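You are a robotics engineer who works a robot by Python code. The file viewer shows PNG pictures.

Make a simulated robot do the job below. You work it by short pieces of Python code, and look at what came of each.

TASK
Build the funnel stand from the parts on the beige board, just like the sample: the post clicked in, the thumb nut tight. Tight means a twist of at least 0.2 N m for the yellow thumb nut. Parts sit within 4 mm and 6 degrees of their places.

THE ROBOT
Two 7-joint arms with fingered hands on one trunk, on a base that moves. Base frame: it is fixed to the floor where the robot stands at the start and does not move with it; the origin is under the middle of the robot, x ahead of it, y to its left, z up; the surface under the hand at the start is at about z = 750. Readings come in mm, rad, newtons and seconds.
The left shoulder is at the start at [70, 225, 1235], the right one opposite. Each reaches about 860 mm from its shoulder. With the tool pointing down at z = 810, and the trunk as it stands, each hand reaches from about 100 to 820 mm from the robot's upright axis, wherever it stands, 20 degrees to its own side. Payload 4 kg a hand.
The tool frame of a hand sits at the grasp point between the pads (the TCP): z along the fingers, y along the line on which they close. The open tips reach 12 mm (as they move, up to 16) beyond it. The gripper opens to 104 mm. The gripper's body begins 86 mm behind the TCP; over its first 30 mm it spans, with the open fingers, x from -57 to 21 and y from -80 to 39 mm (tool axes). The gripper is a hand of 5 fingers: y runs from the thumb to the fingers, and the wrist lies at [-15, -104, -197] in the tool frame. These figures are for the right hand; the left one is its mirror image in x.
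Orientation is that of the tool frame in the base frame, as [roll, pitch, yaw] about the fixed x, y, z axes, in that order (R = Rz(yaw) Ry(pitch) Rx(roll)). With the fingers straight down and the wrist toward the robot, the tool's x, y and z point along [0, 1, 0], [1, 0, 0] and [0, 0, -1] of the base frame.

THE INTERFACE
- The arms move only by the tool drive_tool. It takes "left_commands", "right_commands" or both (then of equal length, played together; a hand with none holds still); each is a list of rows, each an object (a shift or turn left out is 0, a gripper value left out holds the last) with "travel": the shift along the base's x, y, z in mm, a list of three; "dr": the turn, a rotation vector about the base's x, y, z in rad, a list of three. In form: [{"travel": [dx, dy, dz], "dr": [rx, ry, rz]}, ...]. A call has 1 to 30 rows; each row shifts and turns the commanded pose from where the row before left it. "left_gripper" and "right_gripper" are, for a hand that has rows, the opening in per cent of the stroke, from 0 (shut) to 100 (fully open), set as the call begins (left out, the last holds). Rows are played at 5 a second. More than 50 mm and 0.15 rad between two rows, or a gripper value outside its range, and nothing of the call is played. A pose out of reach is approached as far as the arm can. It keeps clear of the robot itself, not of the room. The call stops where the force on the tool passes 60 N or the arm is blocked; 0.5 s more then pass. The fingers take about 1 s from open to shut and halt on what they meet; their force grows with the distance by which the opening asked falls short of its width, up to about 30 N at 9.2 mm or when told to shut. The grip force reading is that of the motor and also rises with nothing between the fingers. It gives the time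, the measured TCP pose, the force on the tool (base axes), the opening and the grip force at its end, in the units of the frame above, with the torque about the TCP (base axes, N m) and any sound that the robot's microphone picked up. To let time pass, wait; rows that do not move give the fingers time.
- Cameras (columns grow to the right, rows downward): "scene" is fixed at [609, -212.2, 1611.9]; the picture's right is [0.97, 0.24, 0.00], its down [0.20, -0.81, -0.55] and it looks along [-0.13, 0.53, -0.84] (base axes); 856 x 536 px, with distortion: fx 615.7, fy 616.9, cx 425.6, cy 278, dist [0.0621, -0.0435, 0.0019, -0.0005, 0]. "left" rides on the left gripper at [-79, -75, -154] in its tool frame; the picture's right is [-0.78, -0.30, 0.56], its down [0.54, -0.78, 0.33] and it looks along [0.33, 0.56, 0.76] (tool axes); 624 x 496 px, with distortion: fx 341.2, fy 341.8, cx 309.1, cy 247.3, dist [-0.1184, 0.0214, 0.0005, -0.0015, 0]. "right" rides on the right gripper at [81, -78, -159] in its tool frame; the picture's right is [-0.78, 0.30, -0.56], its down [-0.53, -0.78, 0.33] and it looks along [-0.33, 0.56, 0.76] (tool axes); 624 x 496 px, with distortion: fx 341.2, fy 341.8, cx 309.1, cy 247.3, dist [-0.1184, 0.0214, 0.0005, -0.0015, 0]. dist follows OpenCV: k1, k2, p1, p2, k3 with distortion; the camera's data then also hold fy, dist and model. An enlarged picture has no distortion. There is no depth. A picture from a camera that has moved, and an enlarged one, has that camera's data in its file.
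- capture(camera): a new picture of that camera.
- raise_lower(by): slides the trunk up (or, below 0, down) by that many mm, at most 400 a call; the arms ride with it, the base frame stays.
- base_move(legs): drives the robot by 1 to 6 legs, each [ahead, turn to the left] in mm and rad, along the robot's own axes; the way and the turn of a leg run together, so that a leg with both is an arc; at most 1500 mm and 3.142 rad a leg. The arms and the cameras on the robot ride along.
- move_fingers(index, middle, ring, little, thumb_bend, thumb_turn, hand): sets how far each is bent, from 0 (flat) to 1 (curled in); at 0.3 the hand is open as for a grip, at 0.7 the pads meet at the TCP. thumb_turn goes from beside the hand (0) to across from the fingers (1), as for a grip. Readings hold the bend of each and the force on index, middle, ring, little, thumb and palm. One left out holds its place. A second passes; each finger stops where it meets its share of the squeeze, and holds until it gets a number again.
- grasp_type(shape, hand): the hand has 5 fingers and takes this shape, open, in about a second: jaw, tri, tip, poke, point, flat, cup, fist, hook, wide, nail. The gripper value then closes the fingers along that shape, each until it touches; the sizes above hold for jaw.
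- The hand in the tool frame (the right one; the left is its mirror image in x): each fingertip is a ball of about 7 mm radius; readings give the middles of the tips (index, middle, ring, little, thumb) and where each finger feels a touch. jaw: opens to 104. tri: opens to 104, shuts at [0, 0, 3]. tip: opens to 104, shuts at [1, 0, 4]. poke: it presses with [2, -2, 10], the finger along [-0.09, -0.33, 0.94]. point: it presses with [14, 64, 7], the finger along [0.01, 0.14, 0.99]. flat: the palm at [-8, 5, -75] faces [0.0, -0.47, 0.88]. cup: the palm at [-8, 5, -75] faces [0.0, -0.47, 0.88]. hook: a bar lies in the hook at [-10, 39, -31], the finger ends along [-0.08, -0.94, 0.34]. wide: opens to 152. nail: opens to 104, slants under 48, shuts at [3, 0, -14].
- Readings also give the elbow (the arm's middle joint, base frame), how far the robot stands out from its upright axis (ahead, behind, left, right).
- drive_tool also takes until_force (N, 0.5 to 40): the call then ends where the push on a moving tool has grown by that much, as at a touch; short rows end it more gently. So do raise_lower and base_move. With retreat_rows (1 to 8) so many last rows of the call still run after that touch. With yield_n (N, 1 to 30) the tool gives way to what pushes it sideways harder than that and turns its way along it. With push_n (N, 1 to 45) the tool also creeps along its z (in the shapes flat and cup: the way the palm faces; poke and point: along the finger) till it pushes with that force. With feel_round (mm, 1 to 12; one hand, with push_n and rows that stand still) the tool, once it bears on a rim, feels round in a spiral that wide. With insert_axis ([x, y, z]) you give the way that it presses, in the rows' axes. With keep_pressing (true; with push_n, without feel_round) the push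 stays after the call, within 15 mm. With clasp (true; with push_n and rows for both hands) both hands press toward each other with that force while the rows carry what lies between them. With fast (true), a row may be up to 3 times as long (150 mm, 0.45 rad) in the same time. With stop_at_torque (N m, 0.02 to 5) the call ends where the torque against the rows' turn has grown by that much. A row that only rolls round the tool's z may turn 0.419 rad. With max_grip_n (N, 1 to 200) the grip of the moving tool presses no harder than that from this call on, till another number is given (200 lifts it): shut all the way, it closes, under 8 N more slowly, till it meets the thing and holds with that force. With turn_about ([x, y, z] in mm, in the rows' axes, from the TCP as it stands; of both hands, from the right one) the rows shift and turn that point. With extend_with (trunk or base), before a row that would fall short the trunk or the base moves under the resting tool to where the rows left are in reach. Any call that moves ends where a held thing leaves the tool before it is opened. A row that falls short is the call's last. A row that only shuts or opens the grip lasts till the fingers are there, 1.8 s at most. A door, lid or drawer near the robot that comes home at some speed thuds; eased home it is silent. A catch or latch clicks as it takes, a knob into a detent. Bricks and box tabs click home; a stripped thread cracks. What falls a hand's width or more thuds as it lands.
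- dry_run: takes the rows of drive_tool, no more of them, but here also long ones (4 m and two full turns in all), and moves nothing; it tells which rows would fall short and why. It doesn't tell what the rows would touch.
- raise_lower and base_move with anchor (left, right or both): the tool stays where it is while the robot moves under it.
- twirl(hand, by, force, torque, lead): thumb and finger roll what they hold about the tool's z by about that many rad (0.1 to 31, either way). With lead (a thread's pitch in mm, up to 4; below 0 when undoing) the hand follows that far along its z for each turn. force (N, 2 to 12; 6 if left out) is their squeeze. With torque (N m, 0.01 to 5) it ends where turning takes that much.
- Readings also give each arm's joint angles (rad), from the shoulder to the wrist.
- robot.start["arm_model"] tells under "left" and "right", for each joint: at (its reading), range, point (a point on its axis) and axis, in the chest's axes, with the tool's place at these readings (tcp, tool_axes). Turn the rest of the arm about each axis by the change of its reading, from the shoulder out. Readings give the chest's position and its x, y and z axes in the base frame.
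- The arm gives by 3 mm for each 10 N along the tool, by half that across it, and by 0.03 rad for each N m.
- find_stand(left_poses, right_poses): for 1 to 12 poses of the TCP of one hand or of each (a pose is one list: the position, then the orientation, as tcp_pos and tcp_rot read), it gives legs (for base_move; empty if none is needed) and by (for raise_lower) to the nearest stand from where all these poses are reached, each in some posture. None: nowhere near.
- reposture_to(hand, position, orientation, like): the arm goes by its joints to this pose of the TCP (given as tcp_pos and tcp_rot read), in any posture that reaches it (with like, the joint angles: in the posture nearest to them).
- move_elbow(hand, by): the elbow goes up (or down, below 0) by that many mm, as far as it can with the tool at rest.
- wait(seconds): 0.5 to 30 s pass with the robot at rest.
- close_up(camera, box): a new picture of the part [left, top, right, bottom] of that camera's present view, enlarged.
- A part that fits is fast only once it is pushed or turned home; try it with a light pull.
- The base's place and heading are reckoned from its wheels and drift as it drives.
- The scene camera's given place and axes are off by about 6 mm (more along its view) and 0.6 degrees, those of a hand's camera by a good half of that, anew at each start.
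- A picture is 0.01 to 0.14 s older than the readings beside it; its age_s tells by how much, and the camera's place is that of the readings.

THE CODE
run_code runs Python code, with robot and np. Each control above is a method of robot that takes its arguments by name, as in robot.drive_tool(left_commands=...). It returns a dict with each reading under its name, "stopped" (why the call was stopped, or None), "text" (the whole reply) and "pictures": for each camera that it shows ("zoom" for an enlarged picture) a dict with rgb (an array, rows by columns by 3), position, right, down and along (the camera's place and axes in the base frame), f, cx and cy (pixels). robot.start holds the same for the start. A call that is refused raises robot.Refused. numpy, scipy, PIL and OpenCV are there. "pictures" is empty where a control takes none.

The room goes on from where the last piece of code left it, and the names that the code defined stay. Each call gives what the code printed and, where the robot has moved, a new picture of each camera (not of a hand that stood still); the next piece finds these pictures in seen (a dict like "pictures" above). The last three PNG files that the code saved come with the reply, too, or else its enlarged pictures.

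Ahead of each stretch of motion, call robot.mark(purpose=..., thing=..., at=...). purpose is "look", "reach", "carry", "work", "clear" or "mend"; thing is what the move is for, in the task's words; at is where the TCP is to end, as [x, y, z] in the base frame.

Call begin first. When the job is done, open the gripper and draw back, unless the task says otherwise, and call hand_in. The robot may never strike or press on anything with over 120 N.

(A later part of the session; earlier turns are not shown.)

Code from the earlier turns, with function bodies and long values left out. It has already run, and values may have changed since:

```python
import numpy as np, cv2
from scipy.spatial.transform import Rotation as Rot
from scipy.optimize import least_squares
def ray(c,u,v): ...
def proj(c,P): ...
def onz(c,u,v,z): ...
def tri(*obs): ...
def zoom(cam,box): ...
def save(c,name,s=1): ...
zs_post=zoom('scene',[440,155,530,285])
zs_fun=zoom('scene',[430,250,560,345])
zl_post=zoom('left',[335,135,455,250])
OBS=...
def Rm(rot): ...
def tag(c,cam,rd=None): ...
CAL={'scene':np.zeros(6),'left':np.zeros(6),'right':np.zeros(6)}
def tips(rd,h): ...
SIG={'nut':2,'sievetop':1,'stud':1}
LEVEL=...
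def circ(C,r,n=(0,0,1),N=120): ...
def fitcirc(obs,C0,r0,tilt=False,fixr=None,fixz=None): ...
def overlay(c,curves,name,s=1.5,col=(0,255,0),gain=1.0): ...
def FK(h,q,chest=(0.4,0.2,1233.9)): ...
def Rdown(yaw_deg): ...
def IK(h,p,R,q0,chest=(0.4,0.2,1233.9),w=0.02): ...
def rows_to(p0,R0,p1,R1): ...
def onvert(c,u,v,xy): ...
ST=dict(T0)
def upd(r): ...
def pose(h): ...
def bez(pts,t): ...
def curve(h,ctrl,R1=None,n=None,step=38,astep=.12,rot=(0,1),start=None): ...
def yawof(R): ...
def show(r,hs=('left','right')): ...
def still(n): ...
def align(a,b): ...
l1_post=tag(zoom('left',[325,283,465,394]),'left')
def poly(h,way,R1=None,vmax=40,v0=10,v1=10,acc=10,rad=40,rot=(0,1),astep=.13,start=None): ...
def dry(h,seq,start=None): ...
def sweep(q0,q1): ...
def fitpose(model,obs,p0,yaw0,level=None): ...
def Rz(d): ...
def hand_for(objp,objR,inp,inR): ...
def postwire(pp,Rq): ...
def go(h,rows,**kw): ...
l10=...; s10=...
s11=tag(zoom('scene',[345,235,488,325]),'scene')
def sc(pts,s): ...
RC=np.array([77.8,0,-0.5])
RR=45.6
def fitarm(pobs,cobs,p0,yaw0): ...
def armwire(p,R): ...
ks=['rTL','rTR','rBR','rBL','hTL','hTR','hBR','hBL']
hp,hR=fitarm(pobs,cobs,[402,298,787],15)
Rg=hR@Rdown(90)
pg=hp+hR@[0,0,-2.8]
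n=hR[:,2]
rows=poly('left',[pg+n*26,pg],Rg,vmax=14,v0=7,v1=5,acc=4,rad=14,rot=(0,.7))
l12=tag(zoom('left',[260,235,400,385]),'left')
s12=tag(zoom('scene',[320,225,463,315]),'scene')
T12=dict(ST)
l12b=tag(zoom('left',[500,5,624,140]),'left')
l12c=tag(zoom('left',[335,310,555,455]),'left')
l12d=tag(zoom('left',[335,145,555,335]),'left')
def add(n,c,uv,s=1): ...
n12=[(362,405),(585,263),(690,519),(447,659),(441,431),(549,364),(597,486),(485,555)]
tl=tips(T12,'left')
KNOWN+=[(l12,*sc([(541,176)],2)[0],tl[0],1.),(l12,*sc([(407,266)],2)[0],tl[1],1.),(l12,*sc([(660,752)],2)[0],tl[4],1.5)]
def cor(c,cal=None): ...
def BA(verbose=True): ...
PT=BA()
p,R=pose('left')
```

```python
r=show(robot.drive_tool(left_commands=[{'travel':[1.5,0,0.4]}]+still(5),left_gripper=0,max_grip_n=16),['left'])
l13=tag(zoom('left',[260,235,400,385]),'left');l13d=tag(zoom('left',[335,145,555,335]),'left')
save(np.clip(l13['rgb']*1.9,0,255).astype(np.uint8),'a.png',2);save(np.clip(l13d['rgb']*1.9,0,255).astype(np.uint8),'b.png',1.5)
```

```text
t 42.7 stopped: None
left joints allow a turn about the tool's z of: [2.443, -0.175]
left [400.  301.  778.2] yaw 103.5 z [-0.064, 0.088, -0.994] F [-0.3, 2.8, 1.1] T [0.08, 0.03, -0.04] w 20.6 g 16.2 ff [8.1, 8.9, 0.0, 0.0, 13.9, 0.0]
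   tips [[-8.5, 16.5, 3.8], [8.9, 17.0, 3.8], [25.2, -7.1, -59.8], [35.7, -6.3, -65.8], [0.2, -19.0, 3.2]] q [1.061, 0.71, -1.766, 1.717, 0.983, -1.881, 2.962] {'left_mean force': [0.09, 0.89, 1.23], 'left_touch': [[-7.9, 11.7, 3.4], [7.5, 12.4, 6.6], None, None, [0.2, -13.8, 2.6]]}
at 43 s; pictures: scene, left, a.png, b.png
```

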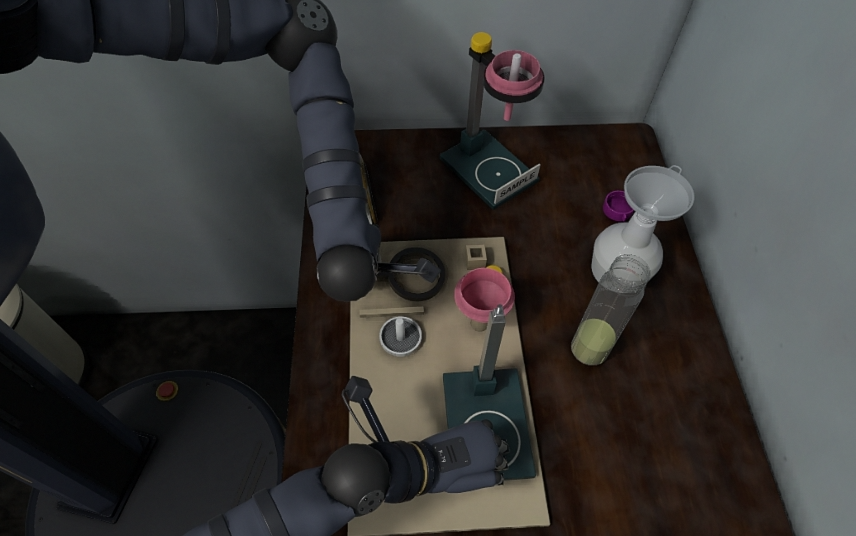

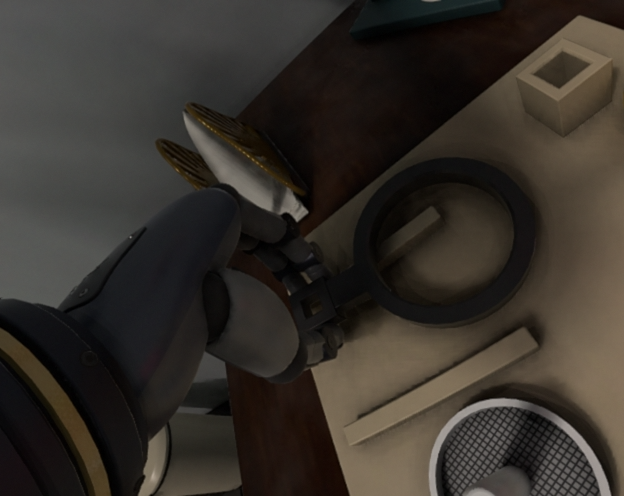

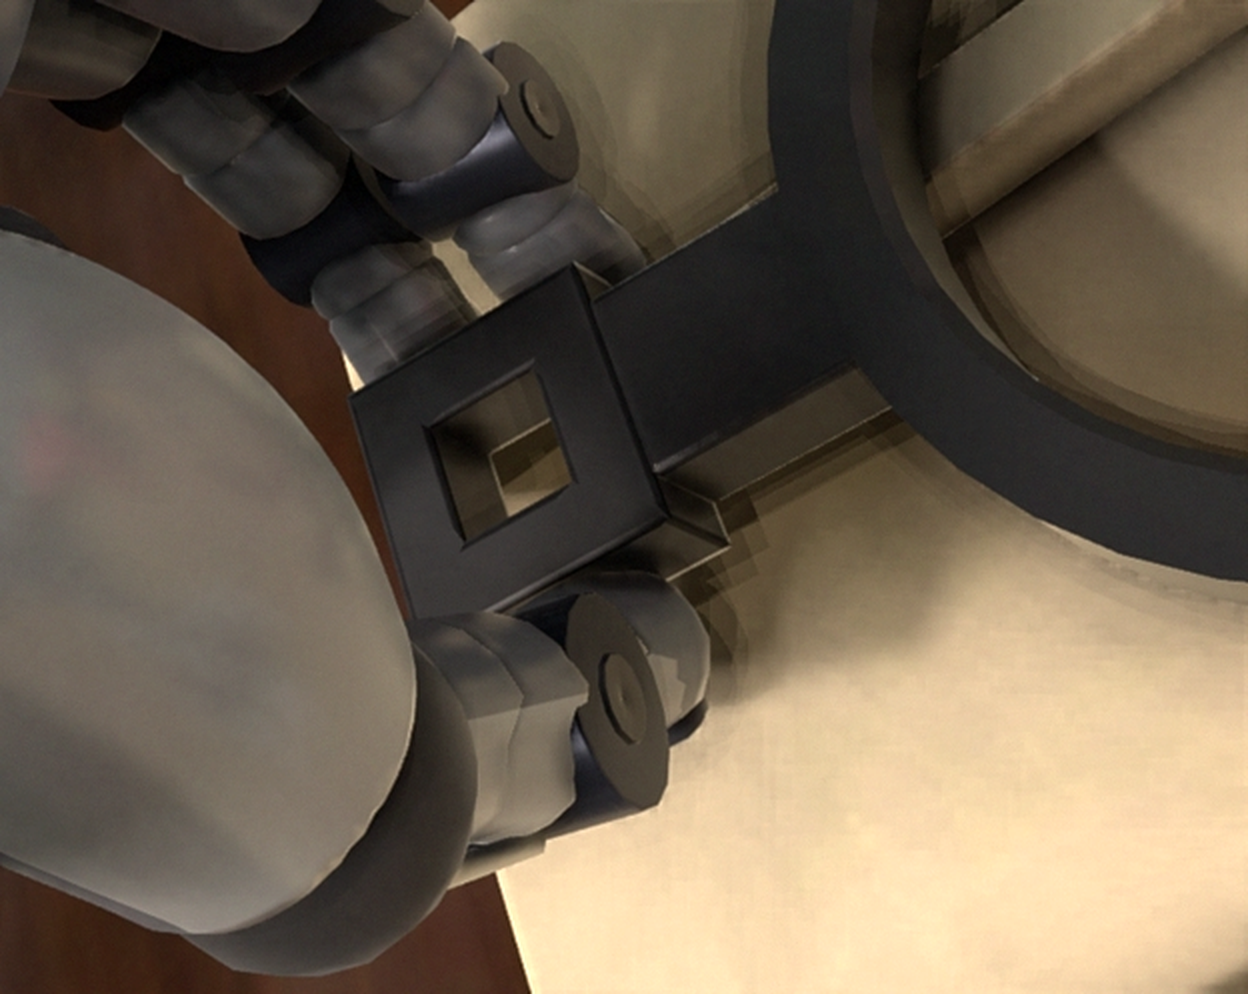

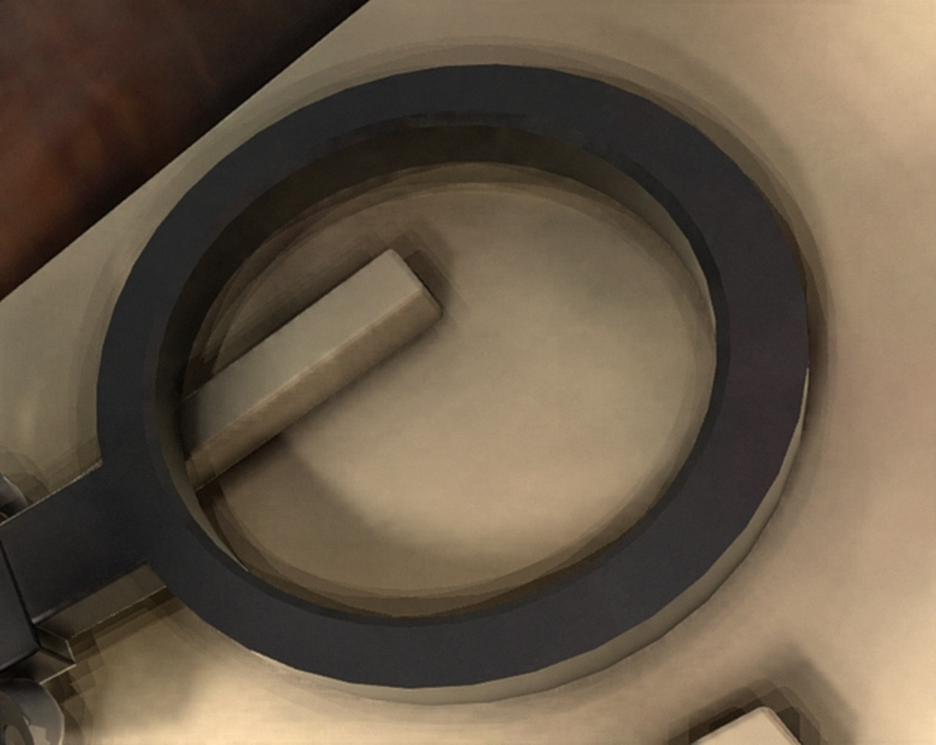

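```python
p,R=pose('left')
HM={'rTL':[-12.9,12.9,0],'rTR':[12.9,12.9,0],'rBR':[12.9,-12.9,0],'rBL':[-12.9,-12.9,0],'hTL':[-6.15,6.15,0],'hTR':[6.15,6.15,0],'hBR':[6.15,-6.15,0],'hBL':[-6.15,-6.15,0]}
pobs=[(l13,k,u,v) for k,(u,v) in zip(['rTL','rTR','rBR','hTL','hTR','hBR','hBL'],sc([(349,396),(574,262),(668,515),(423,426),(534,361),(578,483),(464,548)],2))]
cobs=[(l13d,sc([(490,64),(300,113),(150,247),(97,430),(170,589),(300,669),(430,688),(640,630),(790,455),(806,310),(740,170),(620,88)],1.5))]
hp,hR=fitarm(pobs,cobs,[401,299,782],14)
inp,inR=R.T@(hp-p),R.T@hR;print('in hand',inp,Rot.from_matrix(Rdown(90)@inR).as_euler('xyz',degrees=True))
r14=tag(zoom('right',[110,120,260,250]),'right');s14=tag(zoom('scene',[420,345,563,435]),'scene')
c=cor(s10);U=[onz(c,*uv,975.5) for uv in((402,317),(482,311),(390,247))];print(U,onz(c,450,213,999.9))
ptop=(U[1]+U[2])/2;print('post top',ptop,np.degrees(np.arctan2(*(U[1]-U[0])[1::-1])))
c=cor(s14);B=[onz(c,*uv,770.9) for uv in((138,170),(582,139))];print(B,np.degrees(np.arctan2(*(B[1]-B[0])[1::-1])))
```

```text
pos [400.3  299.19 782.42] rpy [ 5.25  4.6  13.44] res [-0.1 -0.  -0.  -0.  -0.   0.3  0.2 -0.1  0.1  0.  -0.1  0.  -0.2 -0.1  0.3 -0.2 -0.2  0.5  0.1 -0.2 -0.1  0.4  0.1 -0.2 -0.2  0.1]
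in hand [ 0.32 -1.39 -4.37] [-0.51  2.15 -0.5 ]
[array([609.2, 145.5, 975.5]), array([623.98, 150.56, 975.5 ]), array([604.12, 160.21, 975.5 ])] [613.97 156.01 999.9 ]
post top [614.05 155.38 975.5 ] 18.90282477027853
[array([554.86, 161.4 , 770.9 ]), array([658.08, 195.58, 770.9 ])] 18.31826050145557
at 43 s; pictures: 114_zoom.png, 115_zoom.png
```

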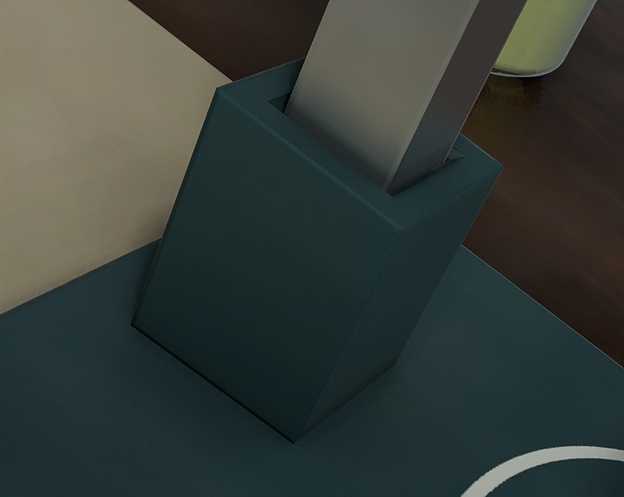

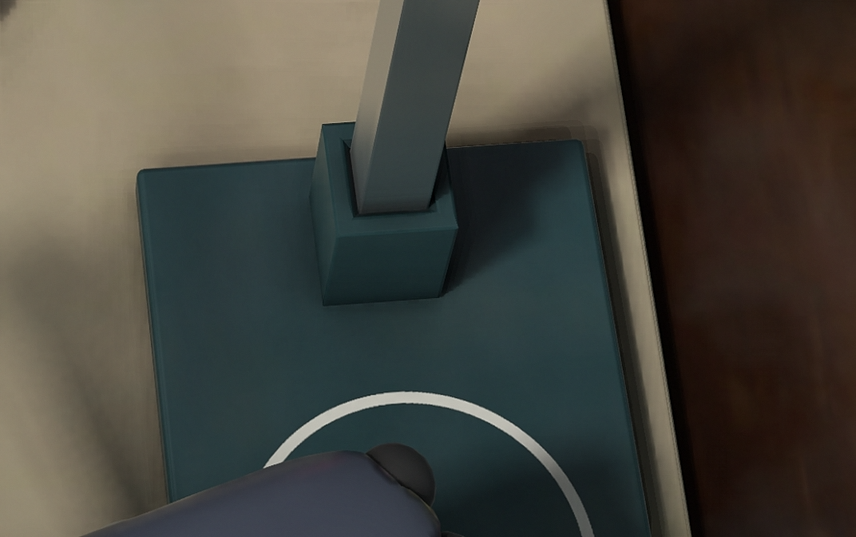

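```python
ARMYAW=18.3-90
ph,Rh=hand_for([ptop[0],ptop[1],1019],Rz(ARMYAW),inp,inR);print(ph,yawof(Rh),Rh[:,2])
p,R=pose('left')
rows=poly('left',[p+[1,-2,70],[455,268,1035],[ph[0],ph[1],1040],ph],Rh,vmax=36,v0=7,v1=5,acc=7,rad=[45,70,16],rot=(.1,.88))
mn=1e9
for P_,R_ in zip(poly.P,poly.R):
    C=circ(P_+R_@(inp+inR@(RC-[0,0,12])),RR,R_@inR[:,2])
    d1=np.maximum(np.linalg.norm(C[:,:2]-ptop[:2],axis=1)-11,C[:,2]-1001).min()
    d2=np.maximum(np.linalg.norm(C[:,:2]-[590,261],axis=1)-43,C[:,2]-864).min()
    d3=np.maximum(np.linalg.norm(C[:,:2]-[478,206],axis=1)-8,C[:,2]-817).min()
    mn=min(mn,d1,d2,d3)
print(len(rows),'ring clearance',mn)
if mn>15:
    robot.mark(purpose='carry',thing='ring arm',at=(ph-[0,0,30.5]).tolist())
    r=go('left',rows+still(1))
    T15=dict(ST)
    l15=tag(zoom('left',[260,235,400,385]),'left');l15d=tag(zoom('left',[335,145,555,335]),'left');s15=tag(zoom('scene',[440,265,583,355]),'scene')
    save(np.clip(l15['rgb']*1.7,0,255).astype(np.uint8),'a.png',2);save(np.clip(l15d['rgb']*1.7,0,255).astype(np.uint8),'b.png',1.5);save(np.clip(s15['rgb']*1.5,0,255).astype(np.uint8),'c.png',1.5)
```

```text
[ 615.56  155.39 1014.66] 18.801326373161874 [ 0.02 -0.03 -1.  ]
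18 ring clearance 15.746197183686803
t 46.9 stopped: None
left joints allow a turn about the tool's z of: [2.793, -2.094]
left [ 615.5  152.9 1013.4] yaw 18.8 z [0.024, -0.027, -0.999] F [0.3, 0.6, -1.6] T [0.03, -0.03, -0.03] w 19.8 g 15.7 ff [6.1, 9.2, 0.0, 0.1, 15.3, 0.1]
   tips [[-8.5, 16.5, 3.8], [9.4, 15.2, 3.9], [25.3, -4.7, -66.4], [37.2, -5.9, -69.8], [0.8, -19.1, 2.5]] q [1.735, 0.606, -1.874, 1.721, 0.998, -1.271, 1.606] {'left_touch': [[-7.5, 11.1, 3.9], [8.8, 10.5, 3.8], None, None, [0.8, -15.2, 3.3]]}
at 47 s; pictures: scene, left, a.png, b.png, c.png
```

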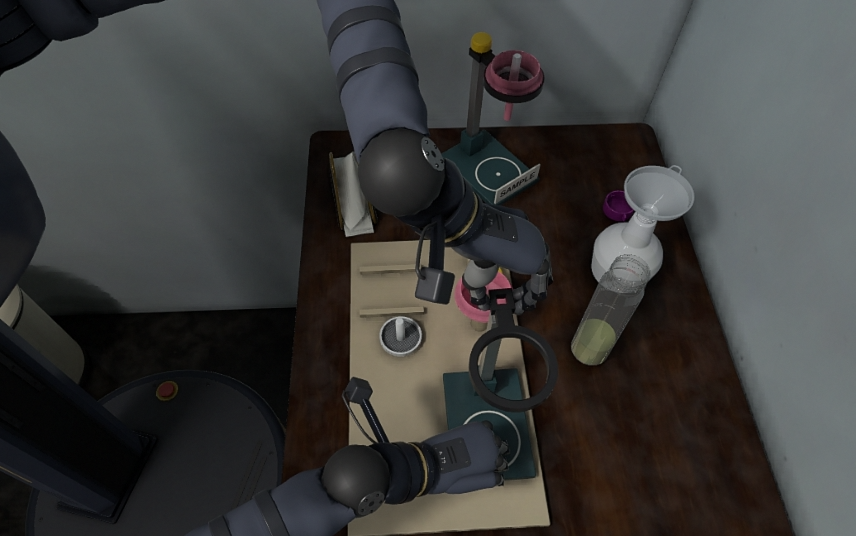

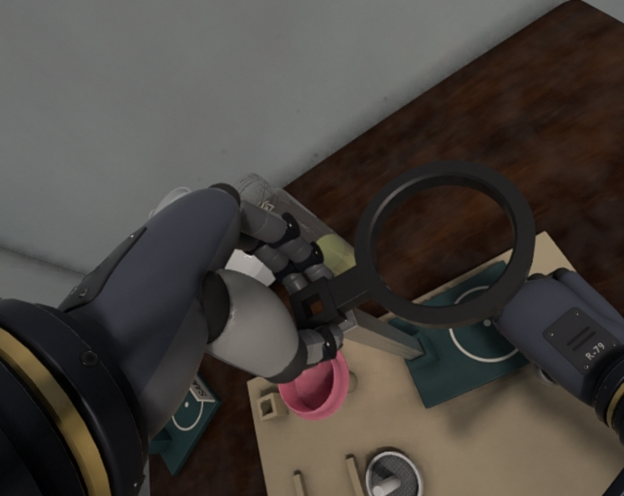

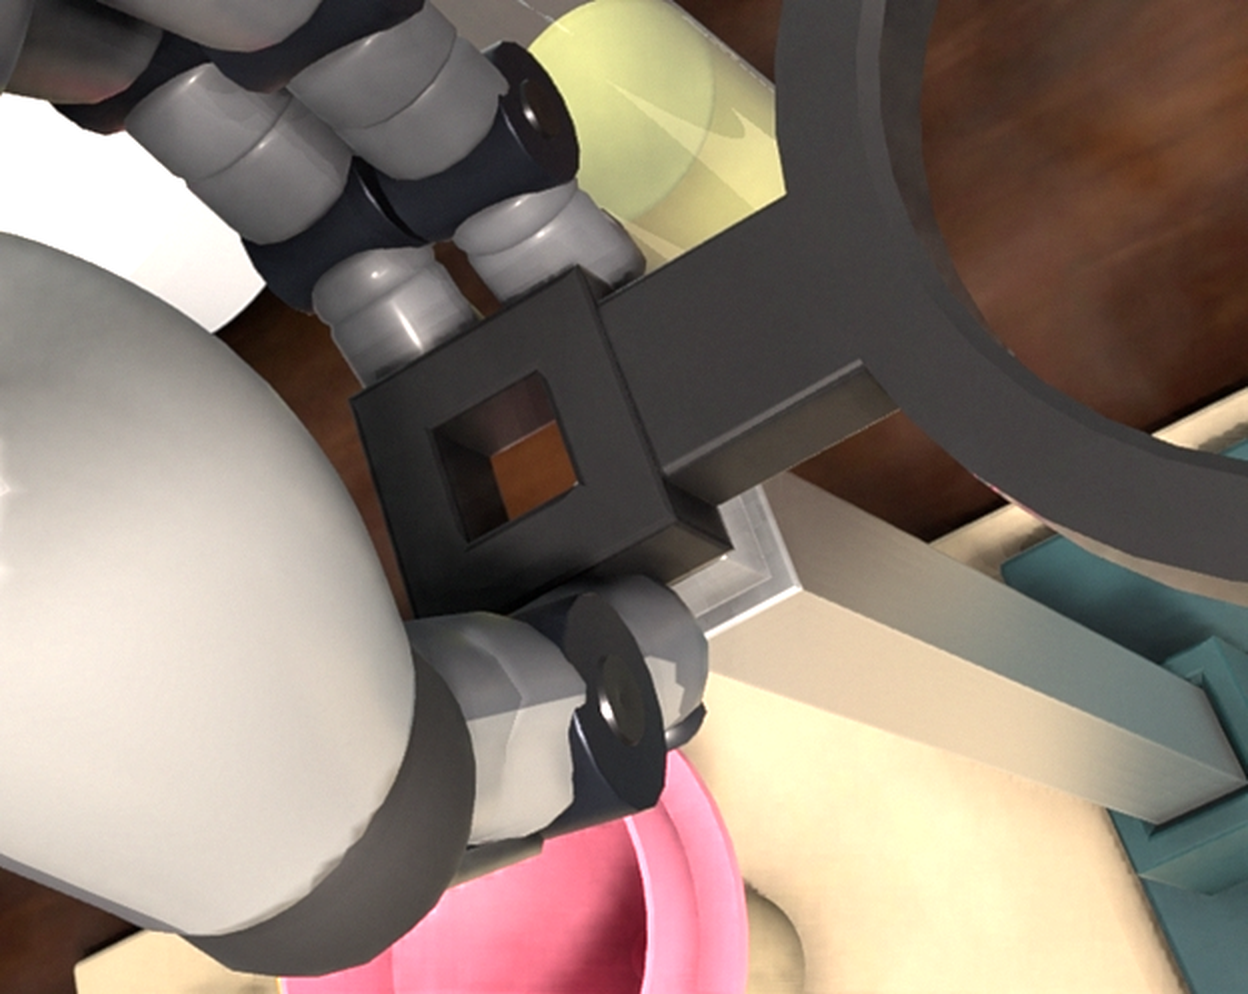

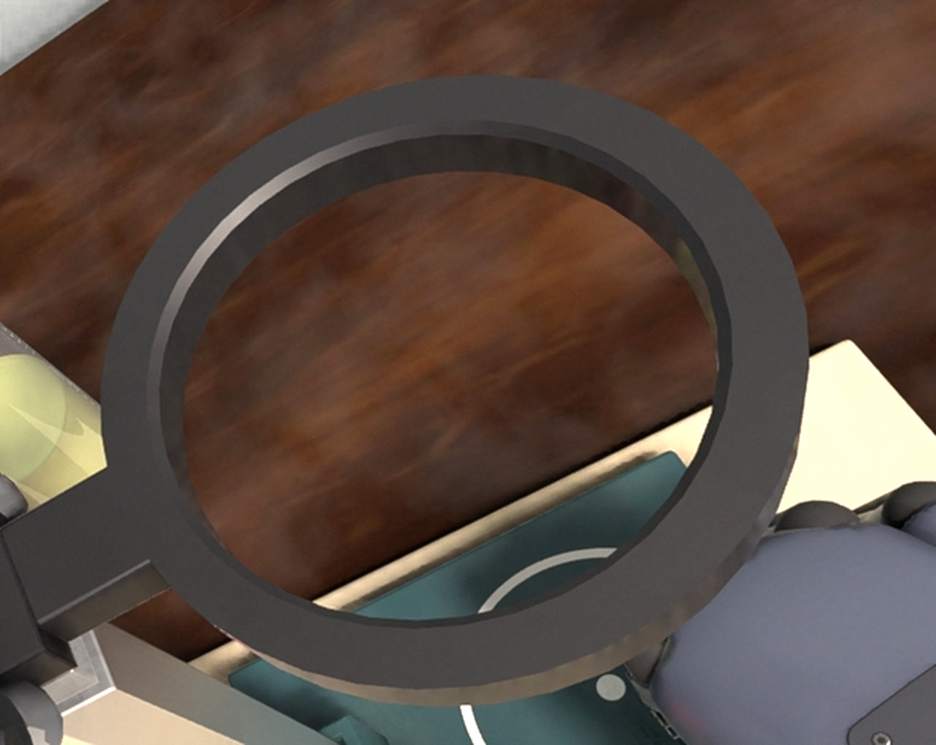

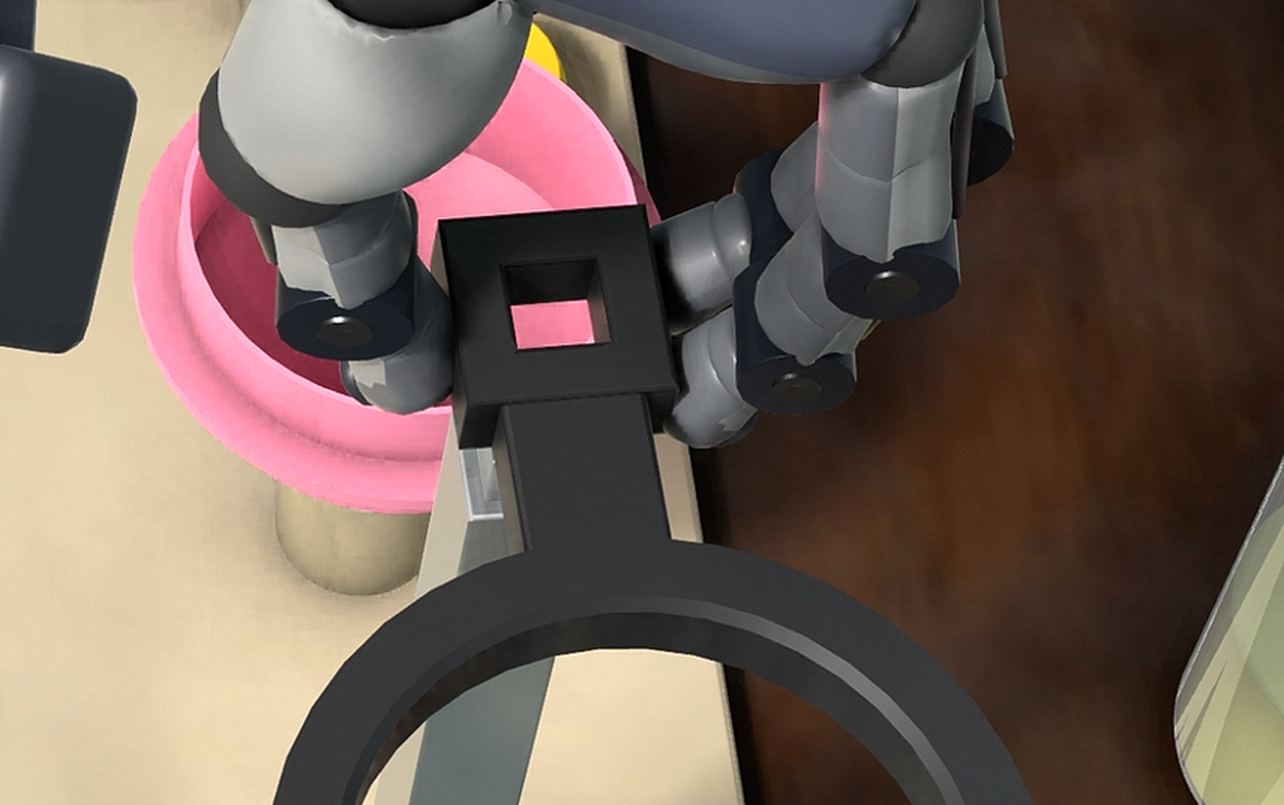

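```python
k7=['rTL','rTR','rBR','hTL','hTR','hBR','hBL']
A=sc([(645,205),(676,387),(466,405),(597,256),(612,343),(515,351),(501,261)],1.5);Bq=sc([(351,399),(579,265),(675,519),(428,430),(539,369),(581,485),(467,549)],2)
Q={k:tri((cor(s15),*a),(cor(l15),*b)) for k,a,b in zip(k7,A,Bq)}
for k in Q: print(k,*Q[k])
pb=tri((cor(s15),*sc([(469,519)],1.5)[0]),(cor(l15),*sc([(801,589)],2)[0]));print('post BL',pb)
pc=pb[0]+Rz(18.3)@[7.8,7.8,0];hc=np.mean([Q[k][0] for k in k7[3:]],0);print('post',pc,'hole',hc,(Q['rTL'][0]+Q['rBR'][0])/2,'diff',pc-hc)
pobs=[(l15,k,*b) for k,b in zip(k7,Bq)]
cobs=[(l15d,sc([(490,75),(300,120),(150,255),(101,420),(170,587),(300,669),(430,689),(640,632),(790,460),(806,320),(745,185),(620,100)],1.5))]
hp,hR=fitarm(pobs,cobs,hc,-72)
hp2,hR2=fitarm(pobs+[(s15,k,*a) for k,a in zip(k7,A)],cobs+[(s15,sc([(526,551),(672,540),(350,655),(275,800),(900,628),(1030,800)],1.5))],hc,-72)
```

```text
rTL [ 622.5   172.99 1014.62] [0.1, 0.1]
rTR [ 630.46  147.55 1015.11] [0.2, 0.2]
rBR [ 605.93  139.12 1014.84] [0.1, 0.1]
hTL [ 617.91  164.08 1014.8 ] [0.1, 0.1]
hTR [ 621.83  152.57 1014.04] [0.1, 0.1]
hBR [ 610.4   148.39 1014.35] [0.1, 0.1]
hBL [ 606.44  160.43 1014.44] [0.3, 0.3]
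post BL (array([609.04, 147.31, 972.08]), [0.3, 0.3])
post [613.99 157.16 972.08] hole [ 614.15  156.36 1014.41] [ 614.21  156.06 1014.73] diff [ -0.15   0.8  -42.33]
pos [ 613.28  154.5  1017.1 ] rpy [  0.31   1.6  -71.33] res [-0.1  0.  -0.1  0.  -0.   0.2  0.  -0.1  0.  -0.4  0.1  0.1 -0.1  0.1  0.1  0.1 -0.1  0.3  0.1 -0.1 -0.2  0.2  0.2 -0.  -0.  -0.1]
pos [ 613.91  155.04 1016.28] rpy [  1.21   1.57 -71.45] res [-0.1 -0.4 -0.2 -0.3 -0.1 -0.1 -0.  -0.5 -0.1 -0.7  0.1 -0.2 -0.  -0.2 -0.4  0.2 -0.2  0.2 -0.2 -0.  -0.1  0.2 -0.1  0.2 -0.4  0.1 -0.4  0.5  0.  -0.4 -0.7
  0.   0.1 -0.  -0.   0.5  0.7  0.6  0.5  0.1 -0.1  0.1 -0.3 -0.8  0.8  0.9]
at 47 s; pictures: none, as the robot has not moved
```

```python
robot.mark(purpose='carry',thing='ring arm',at=[615.4,153.7,984])
rows=[{'travel':[-0.1,0.7,-4],'dr':[-0.014,-0.005,0]}]+[{'travel':[0,0,-4]}]*9
r=show(robot.drive_tool(left_commands=rows,until_force=5),['left'])
l16=tag(zoom('left',[260,235,400,385]),'left');s16=tag(zoom('scene',[440,265,583,355]),'scene')
save(np.clip(l16['rgb']*1.7,0,255).astype(np.uint8),'a.png',2);save(np.clip(s16['rgb']*1.5,0,255).astype(np.uint8),'c.png',1.5)
```

```text
t 49.0 stopped: stopped in row 8 (left hand): the force on the tool changed by as much as was asked; the commanded pose now lies on the row's line, as far along as the tool got
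left joints allow a turn about the tool's z of: [2.967, -2.269]
stopped in row 8 (left hand): the force on the tool changed by as much as was asked; the commanded pose now lies on the row's line, as far along as the tool got
left [614.7 154.9 990.8] yaw 18.9 z [0.027, -0.04, -0.999] F [-0.2, -2.2, -1.1] T [0.03, -0.01, 0.0] w 19.4 g 16.0 ff [6.3, 8.6, 0.1, 0.1, 15.3, 0.0]
   tips [[-8.5, 16.5, 3.8], [9.4, 15.2, 3.9], [25.3, -4.7, -66.4], [37.2, -5.9, -69.8], [1.1, -19.9, 3.1]] q [1.688, 0.613, -1.878, 1.717, 0.948, -1.241, 1.63] {'left_touch': [[-8.4, 10.7, 3.8], [8.5, 11.1, 4.2], None, None, [0.9, -14.9, 3.0]]}
at 49 s; pictures: scene, left, a.png, c.png
```

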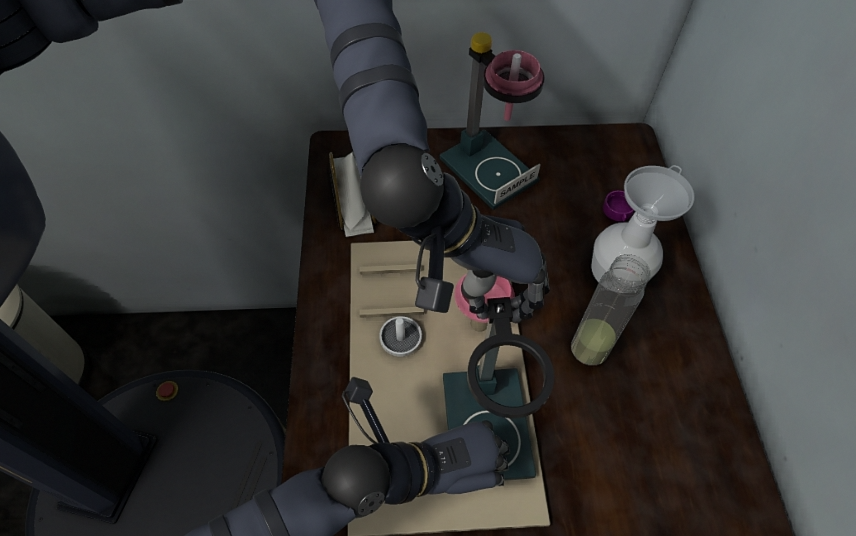

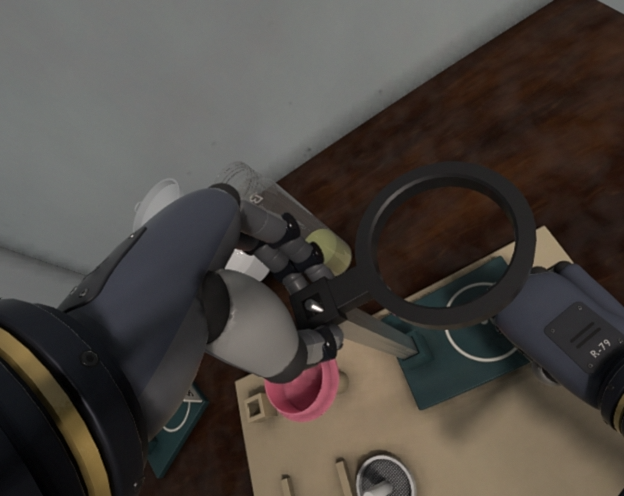

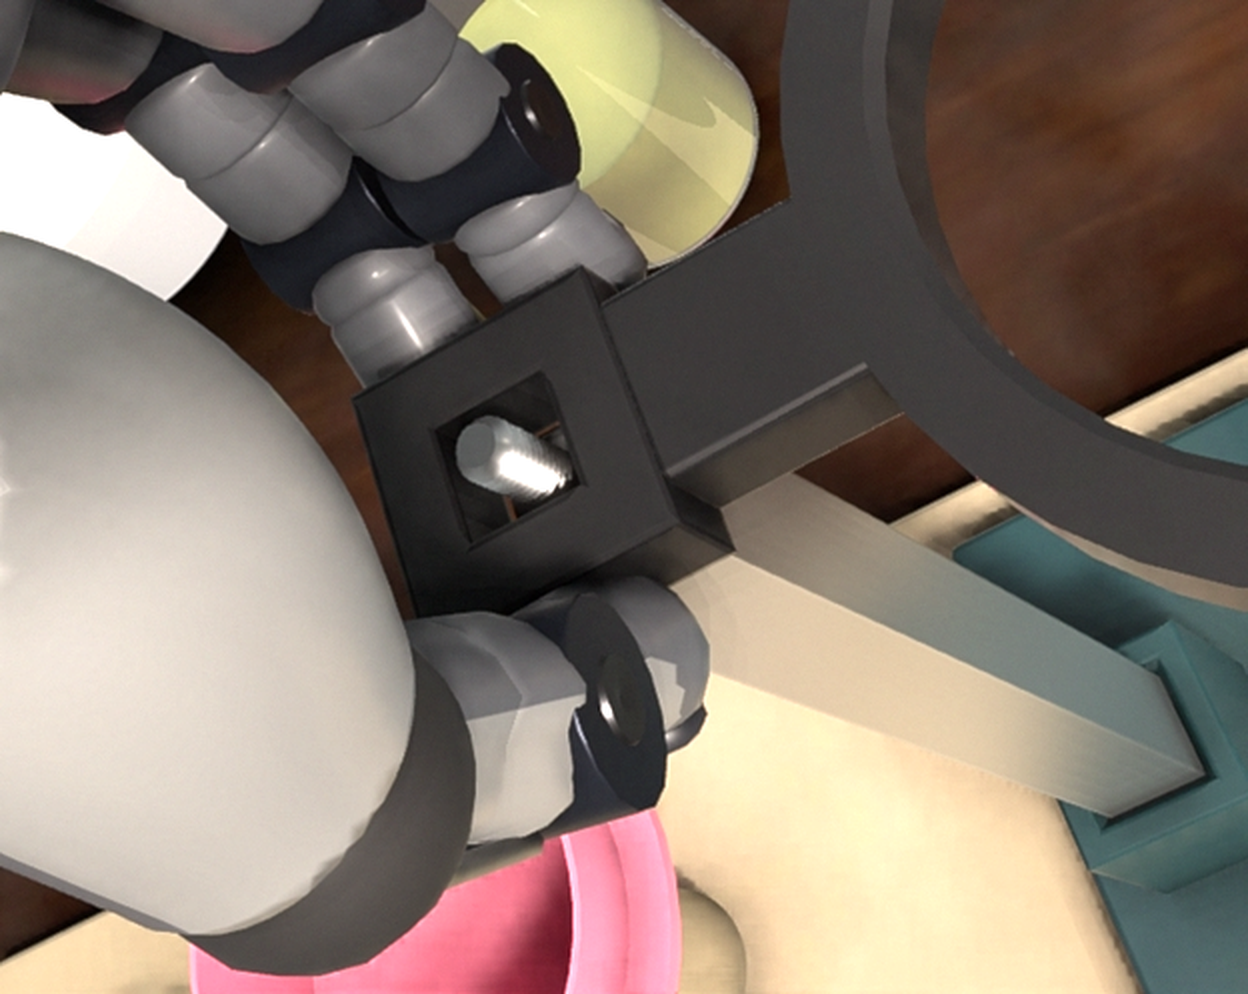

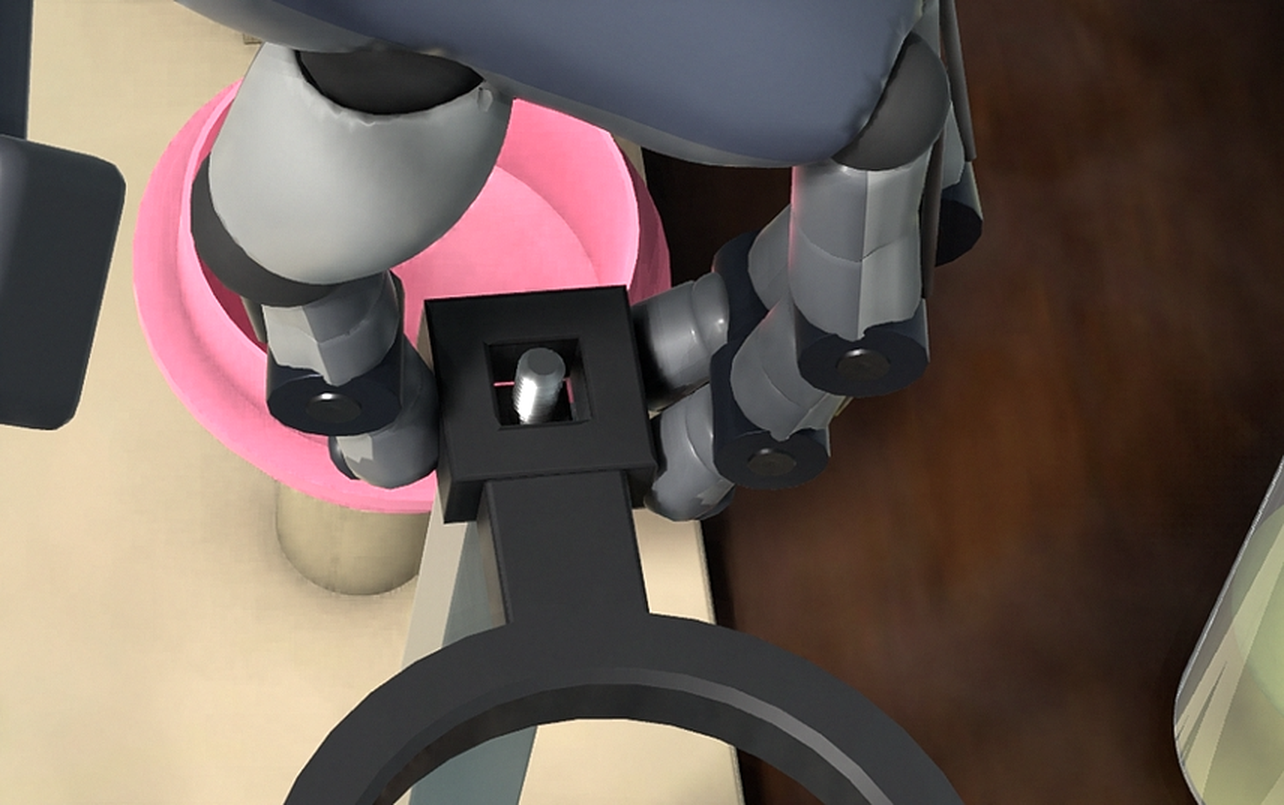

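```python
rows=[{'travel':[-0.3,-1.1,-1]}]+[{'travel':[0,0,-2.5]}]*6
r=show(robot.drive_tool(left_commands=rows,until_force=8),['left'])
l17=tag(zoom('left',[260,235,400,385]),'left');s17=tag(zoom('scene',[440,265,583,355]),'scene')
save(np.clip(l17['rgb']*1.7,0,255).astype(np.uint8),'a.png',2);save(np.clip(s17['rgb']*1.5,0,255).astype(np.uint8),'c.png',1.5)
```

```text
t 51.1 stopped: stopped in row 7 (left hand): the force on the tool changed by as much as was asked; the commanded pose now lies on the row's line, as far along as the tool got
left joints allow a turn about the tool's z of: [2.793, -2.269]
stopped in row 7 (left hand): the force on the tool changed by as much as was asked; the commanded pose now lies on the row's line, as far along as the tool got
left [615.8 153.3 982.6] yaw 18.9 z [0.027, -0.04, -0.999] F [1.5, 0.8, 1.9] T [0.0, 0.04, 0.05] w 19.3 g 15.4 ff [7.1, 9.4, 0.0, 0.0, 15.3, 0.0]
   tips [[-8.5, 16.5, 3.8], [9.4, 15.2, 3.9], [25.3, -4.7, -66.4], [37.2, -5.9, -69.8], [1.4, -19.1, 3.4]] q [1.667, 0.611, -1.878, 1.716, 0.929, -1.237, 1.641] {'left_touch': [[-7.9, 11.0, 3.6], [8.7, 11.8, 3.9], None, None, [1.2, -14.0, 2.8]]}
at 51 s; pictures: scene, left, a.png, c.png
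```

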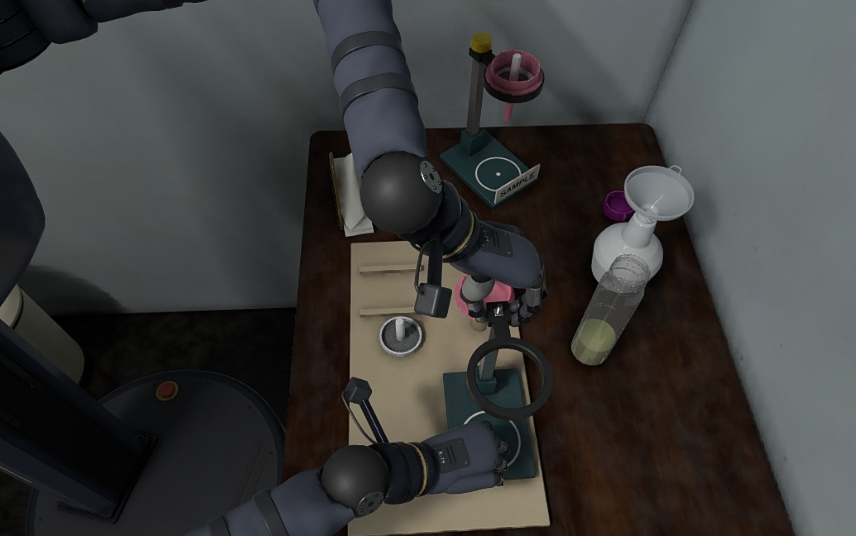

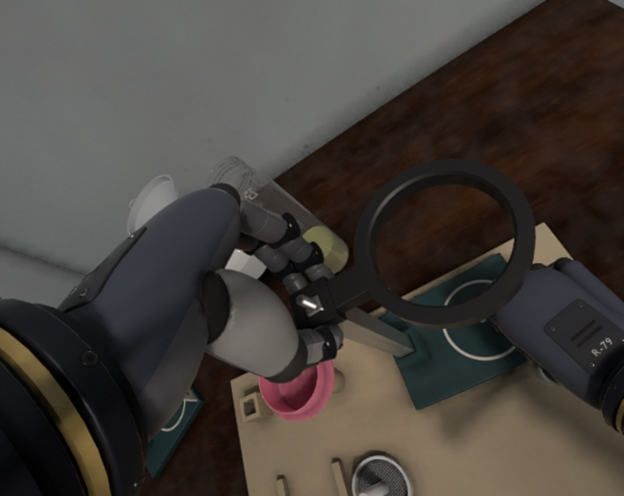

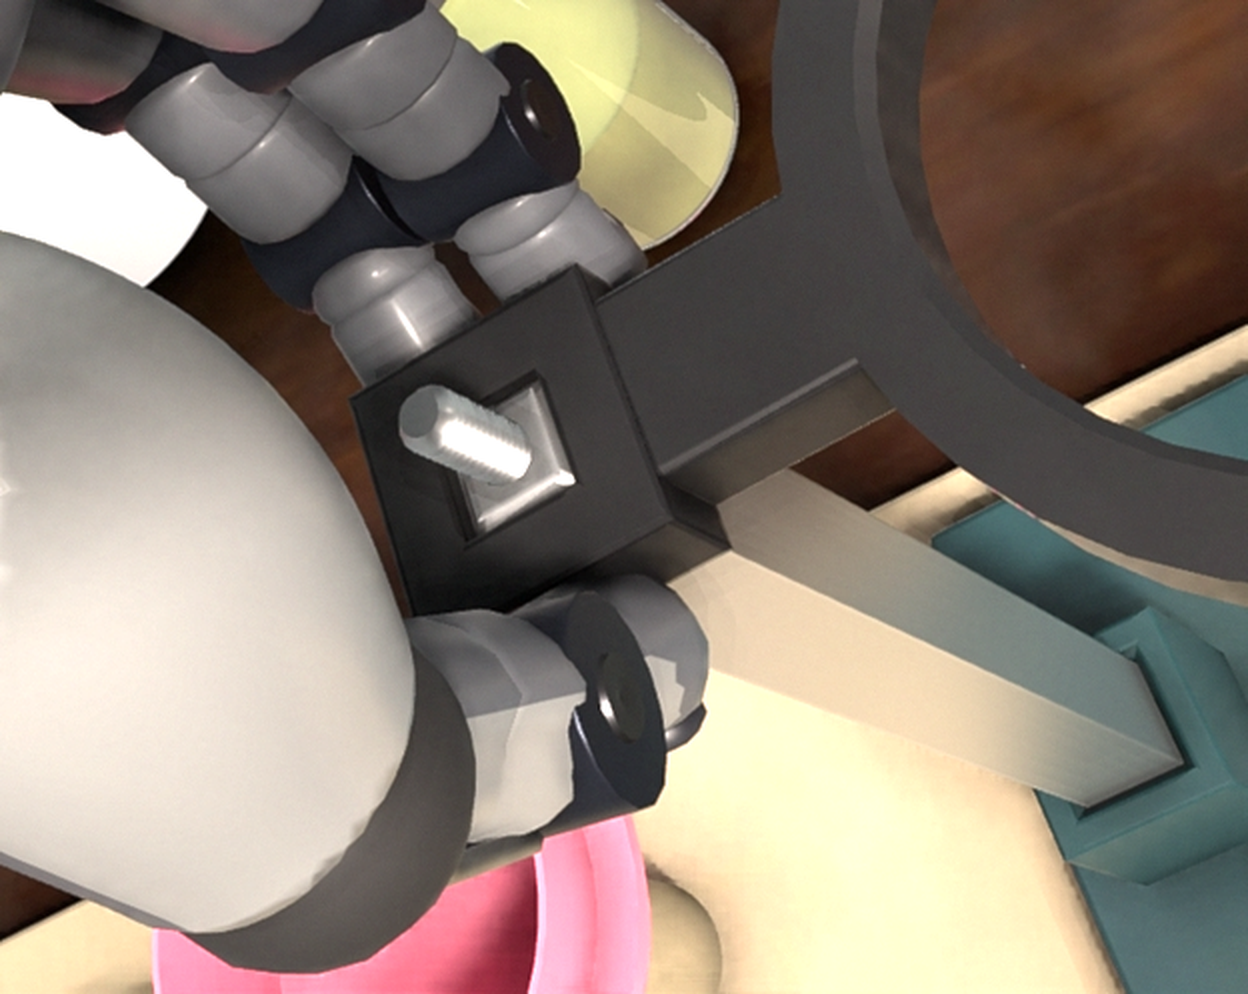

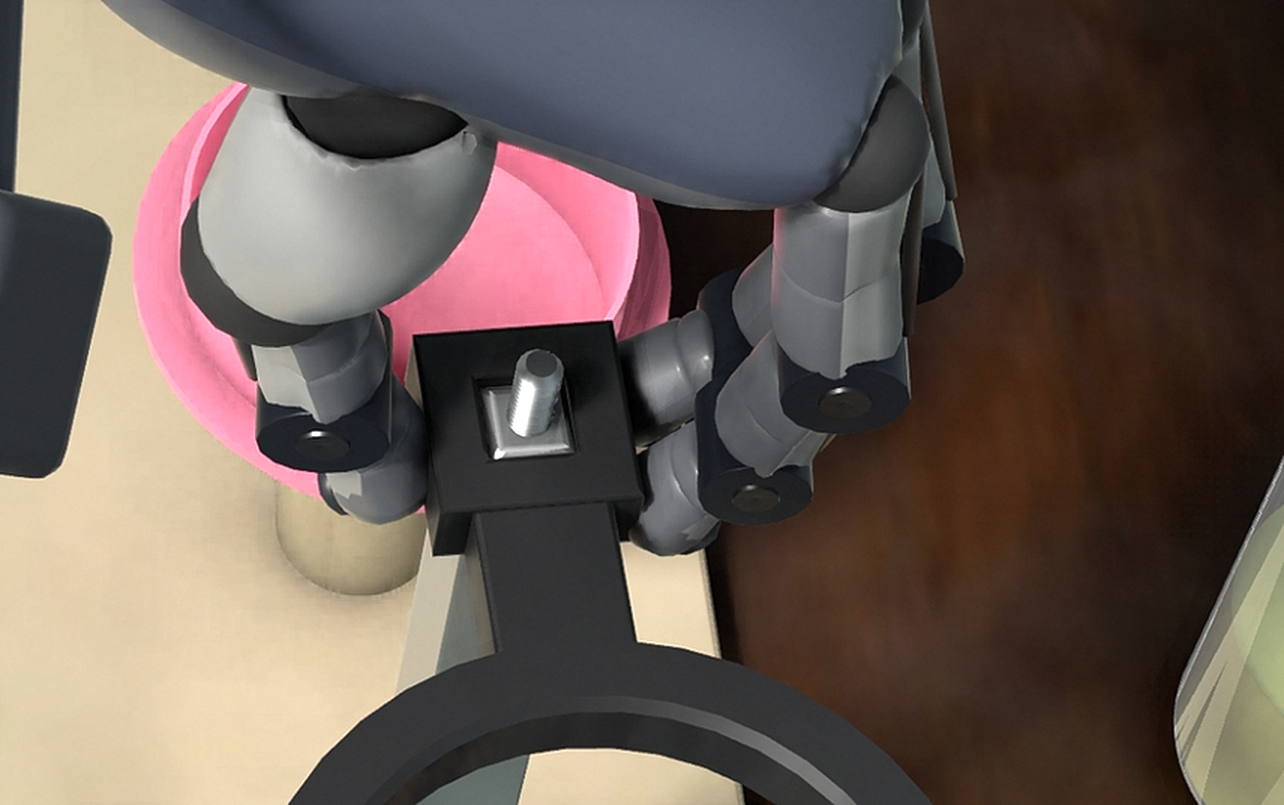

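```python
T17=dict(ST)
stud,e=tri((cor(s17),*sc([(541,364)],1.5)[0]),(cor(l17),*sc([(421,416)],2)[0]));p,R=pose('left')
print('stud top',stud,e,'by hand',p+R@(inp+inR@[0,0,12]))
nut,e=fitcirc([(zs_fun,[(412,86),(469,128),(378,100),(450,98)]),(zl_post,[(415,247),(451,280),(407,320),(369,288)]),(l1_post,[(525,76),(581,133),(522,189),(465,133)])],[592,345,780],12);print('nut top',nut,e)
robot.mark(purpose='clear',thing='ring arm',at=[615.5,153.5,1025])
r=show(robot.drive_tool(left_commands=still(1)+[{'travel':[0,0,1]}],left_gripper=50),['left'])
p,R=pose('left')
pn=np.array([nut[0],nut[1],nut[2]-6])
rows=poly('left',[[p[0],p[1],1035],[600,330,1020],[pn[0],pn[1],900],pn+[0,0,42]],Rdown(18),vmax=40,v0=10,v1=8,acc=8,rad=[20,90,50],rot=(.15,.8))
print(poly.P)
robot.mark(purpose='reach',thing='thumb nut',at=pn.tolist())
r=go('left',rows)
if r:
    show(robot.grasp_type(shape='tip',hand='left'),['left'])
    l18=tag(zoom('left',[290,260,430,400]),'left');s18=tag(zoom('scene',[440,285,583,425]),'scene')
```

```text
stud top [ 614.    152.28 1004.89] [0.7, 0.7] by hand [614.18 153.42 998.93]
nut top [594.49 345.1  778.64  14.68   0.     0.  ] [ 0.1 -0.3 -0.  -0.2 -0.1  0.  -0.   0.2  0.4 -0.2  0.1 -0.   0.   0. ]
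t 53.6 stopped: None
left joints allow a turn about the tool's z of: [2.793, -2.269]
left [615.9 153.9 980.7] yaw 18.9 z [0.027, -0.04, -0.999] F [-0.1, 1.0, 0.5] T [-0.04, -0.01, 0.0] w 51.7 g 0.1 ff [0.0, 0.0, 0.0, 0.0, 0.0, 0.0]
   tips [[-8.3, 33.4, 3.1], [9.3, 32.8, 4.4], [24.8, -7.4, -54.7], [35.8, -7.3, -62.4], [-0.5, -34.3, 3.0]] q [1.663, 0.611, -1.878, 1.714, 0.925, -1.236, 1.642] {}
[[ 615.9   153.9   980.7 ]
 [ 615.9   153.9   993.99]
 [ 615.9   153.9  1014.43]
 [ 614.53  169.08 1033.39]
 [ 611.42  203.55 1030.77]
 [ 608.03  241.09 1027.57]
 [ 604.57  278.16 1021.26]
 [ 601.06  312.02 1005.29]
 [ 598.09  334.    975.34]
 [ 596.28  340.22  938.16]
 [ 595.08  343.49  900.78]
 [ 594.57  344.89  868.54]
 [ 594.49  345.1   843.43]
 [ 594.49  345.1   825.46]
 [ 594.49  345.1   814.64]]
t 56.8 stopped: None
left joints allow a turn about the tool's z of: [0.524, -2.094]
left [594.2 348.3 816.3] yaw 18.3 z [0.001, -0.002, -1.0] F [0.1, 0.3, 0.0] T [0.0, -0.04, -0.02] w 51.7 g 0.1 ff [0.1, 0.0, 0.0, 0.0, 0.1, 0.0]
   tips [[-8.3, 33.4, 3.1], [9.3, 32.8, 4.4], [24.8, -7.4, -54.7], [35.8, -7.3, -62.4], [-0.5, -34.3, 3.0]] q [1.351, 0.922, -1.967, 1.529, 0.646, -0.782, 1.511] {}
t 57.7 stopped: None

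left [594.2 348.7 816.5] yaw 18.3 z [0.003, -0.001, -1.0] F [0.6, -0.4, -0.5] T [0.01, -0.01, 0.02] w 91.4 g 0.1 ff [0.1, 0.0, 0.0, 0.1, 0.0, 0.0]
   tips [[0.1, 58.4, 2.3], [9.9, -4.0, -45.0], [24.8, -7.4, -54.7], [35.8, -7.3, -62.4], [-1.0, -59.4, 2.7]] q [1.351, 0.922, -1.967, 1.531, 0.644, -0.784, 1.513] {}
at 58 s; pictures: scene, left, 134_zoom.png, 135_zoom.png
```

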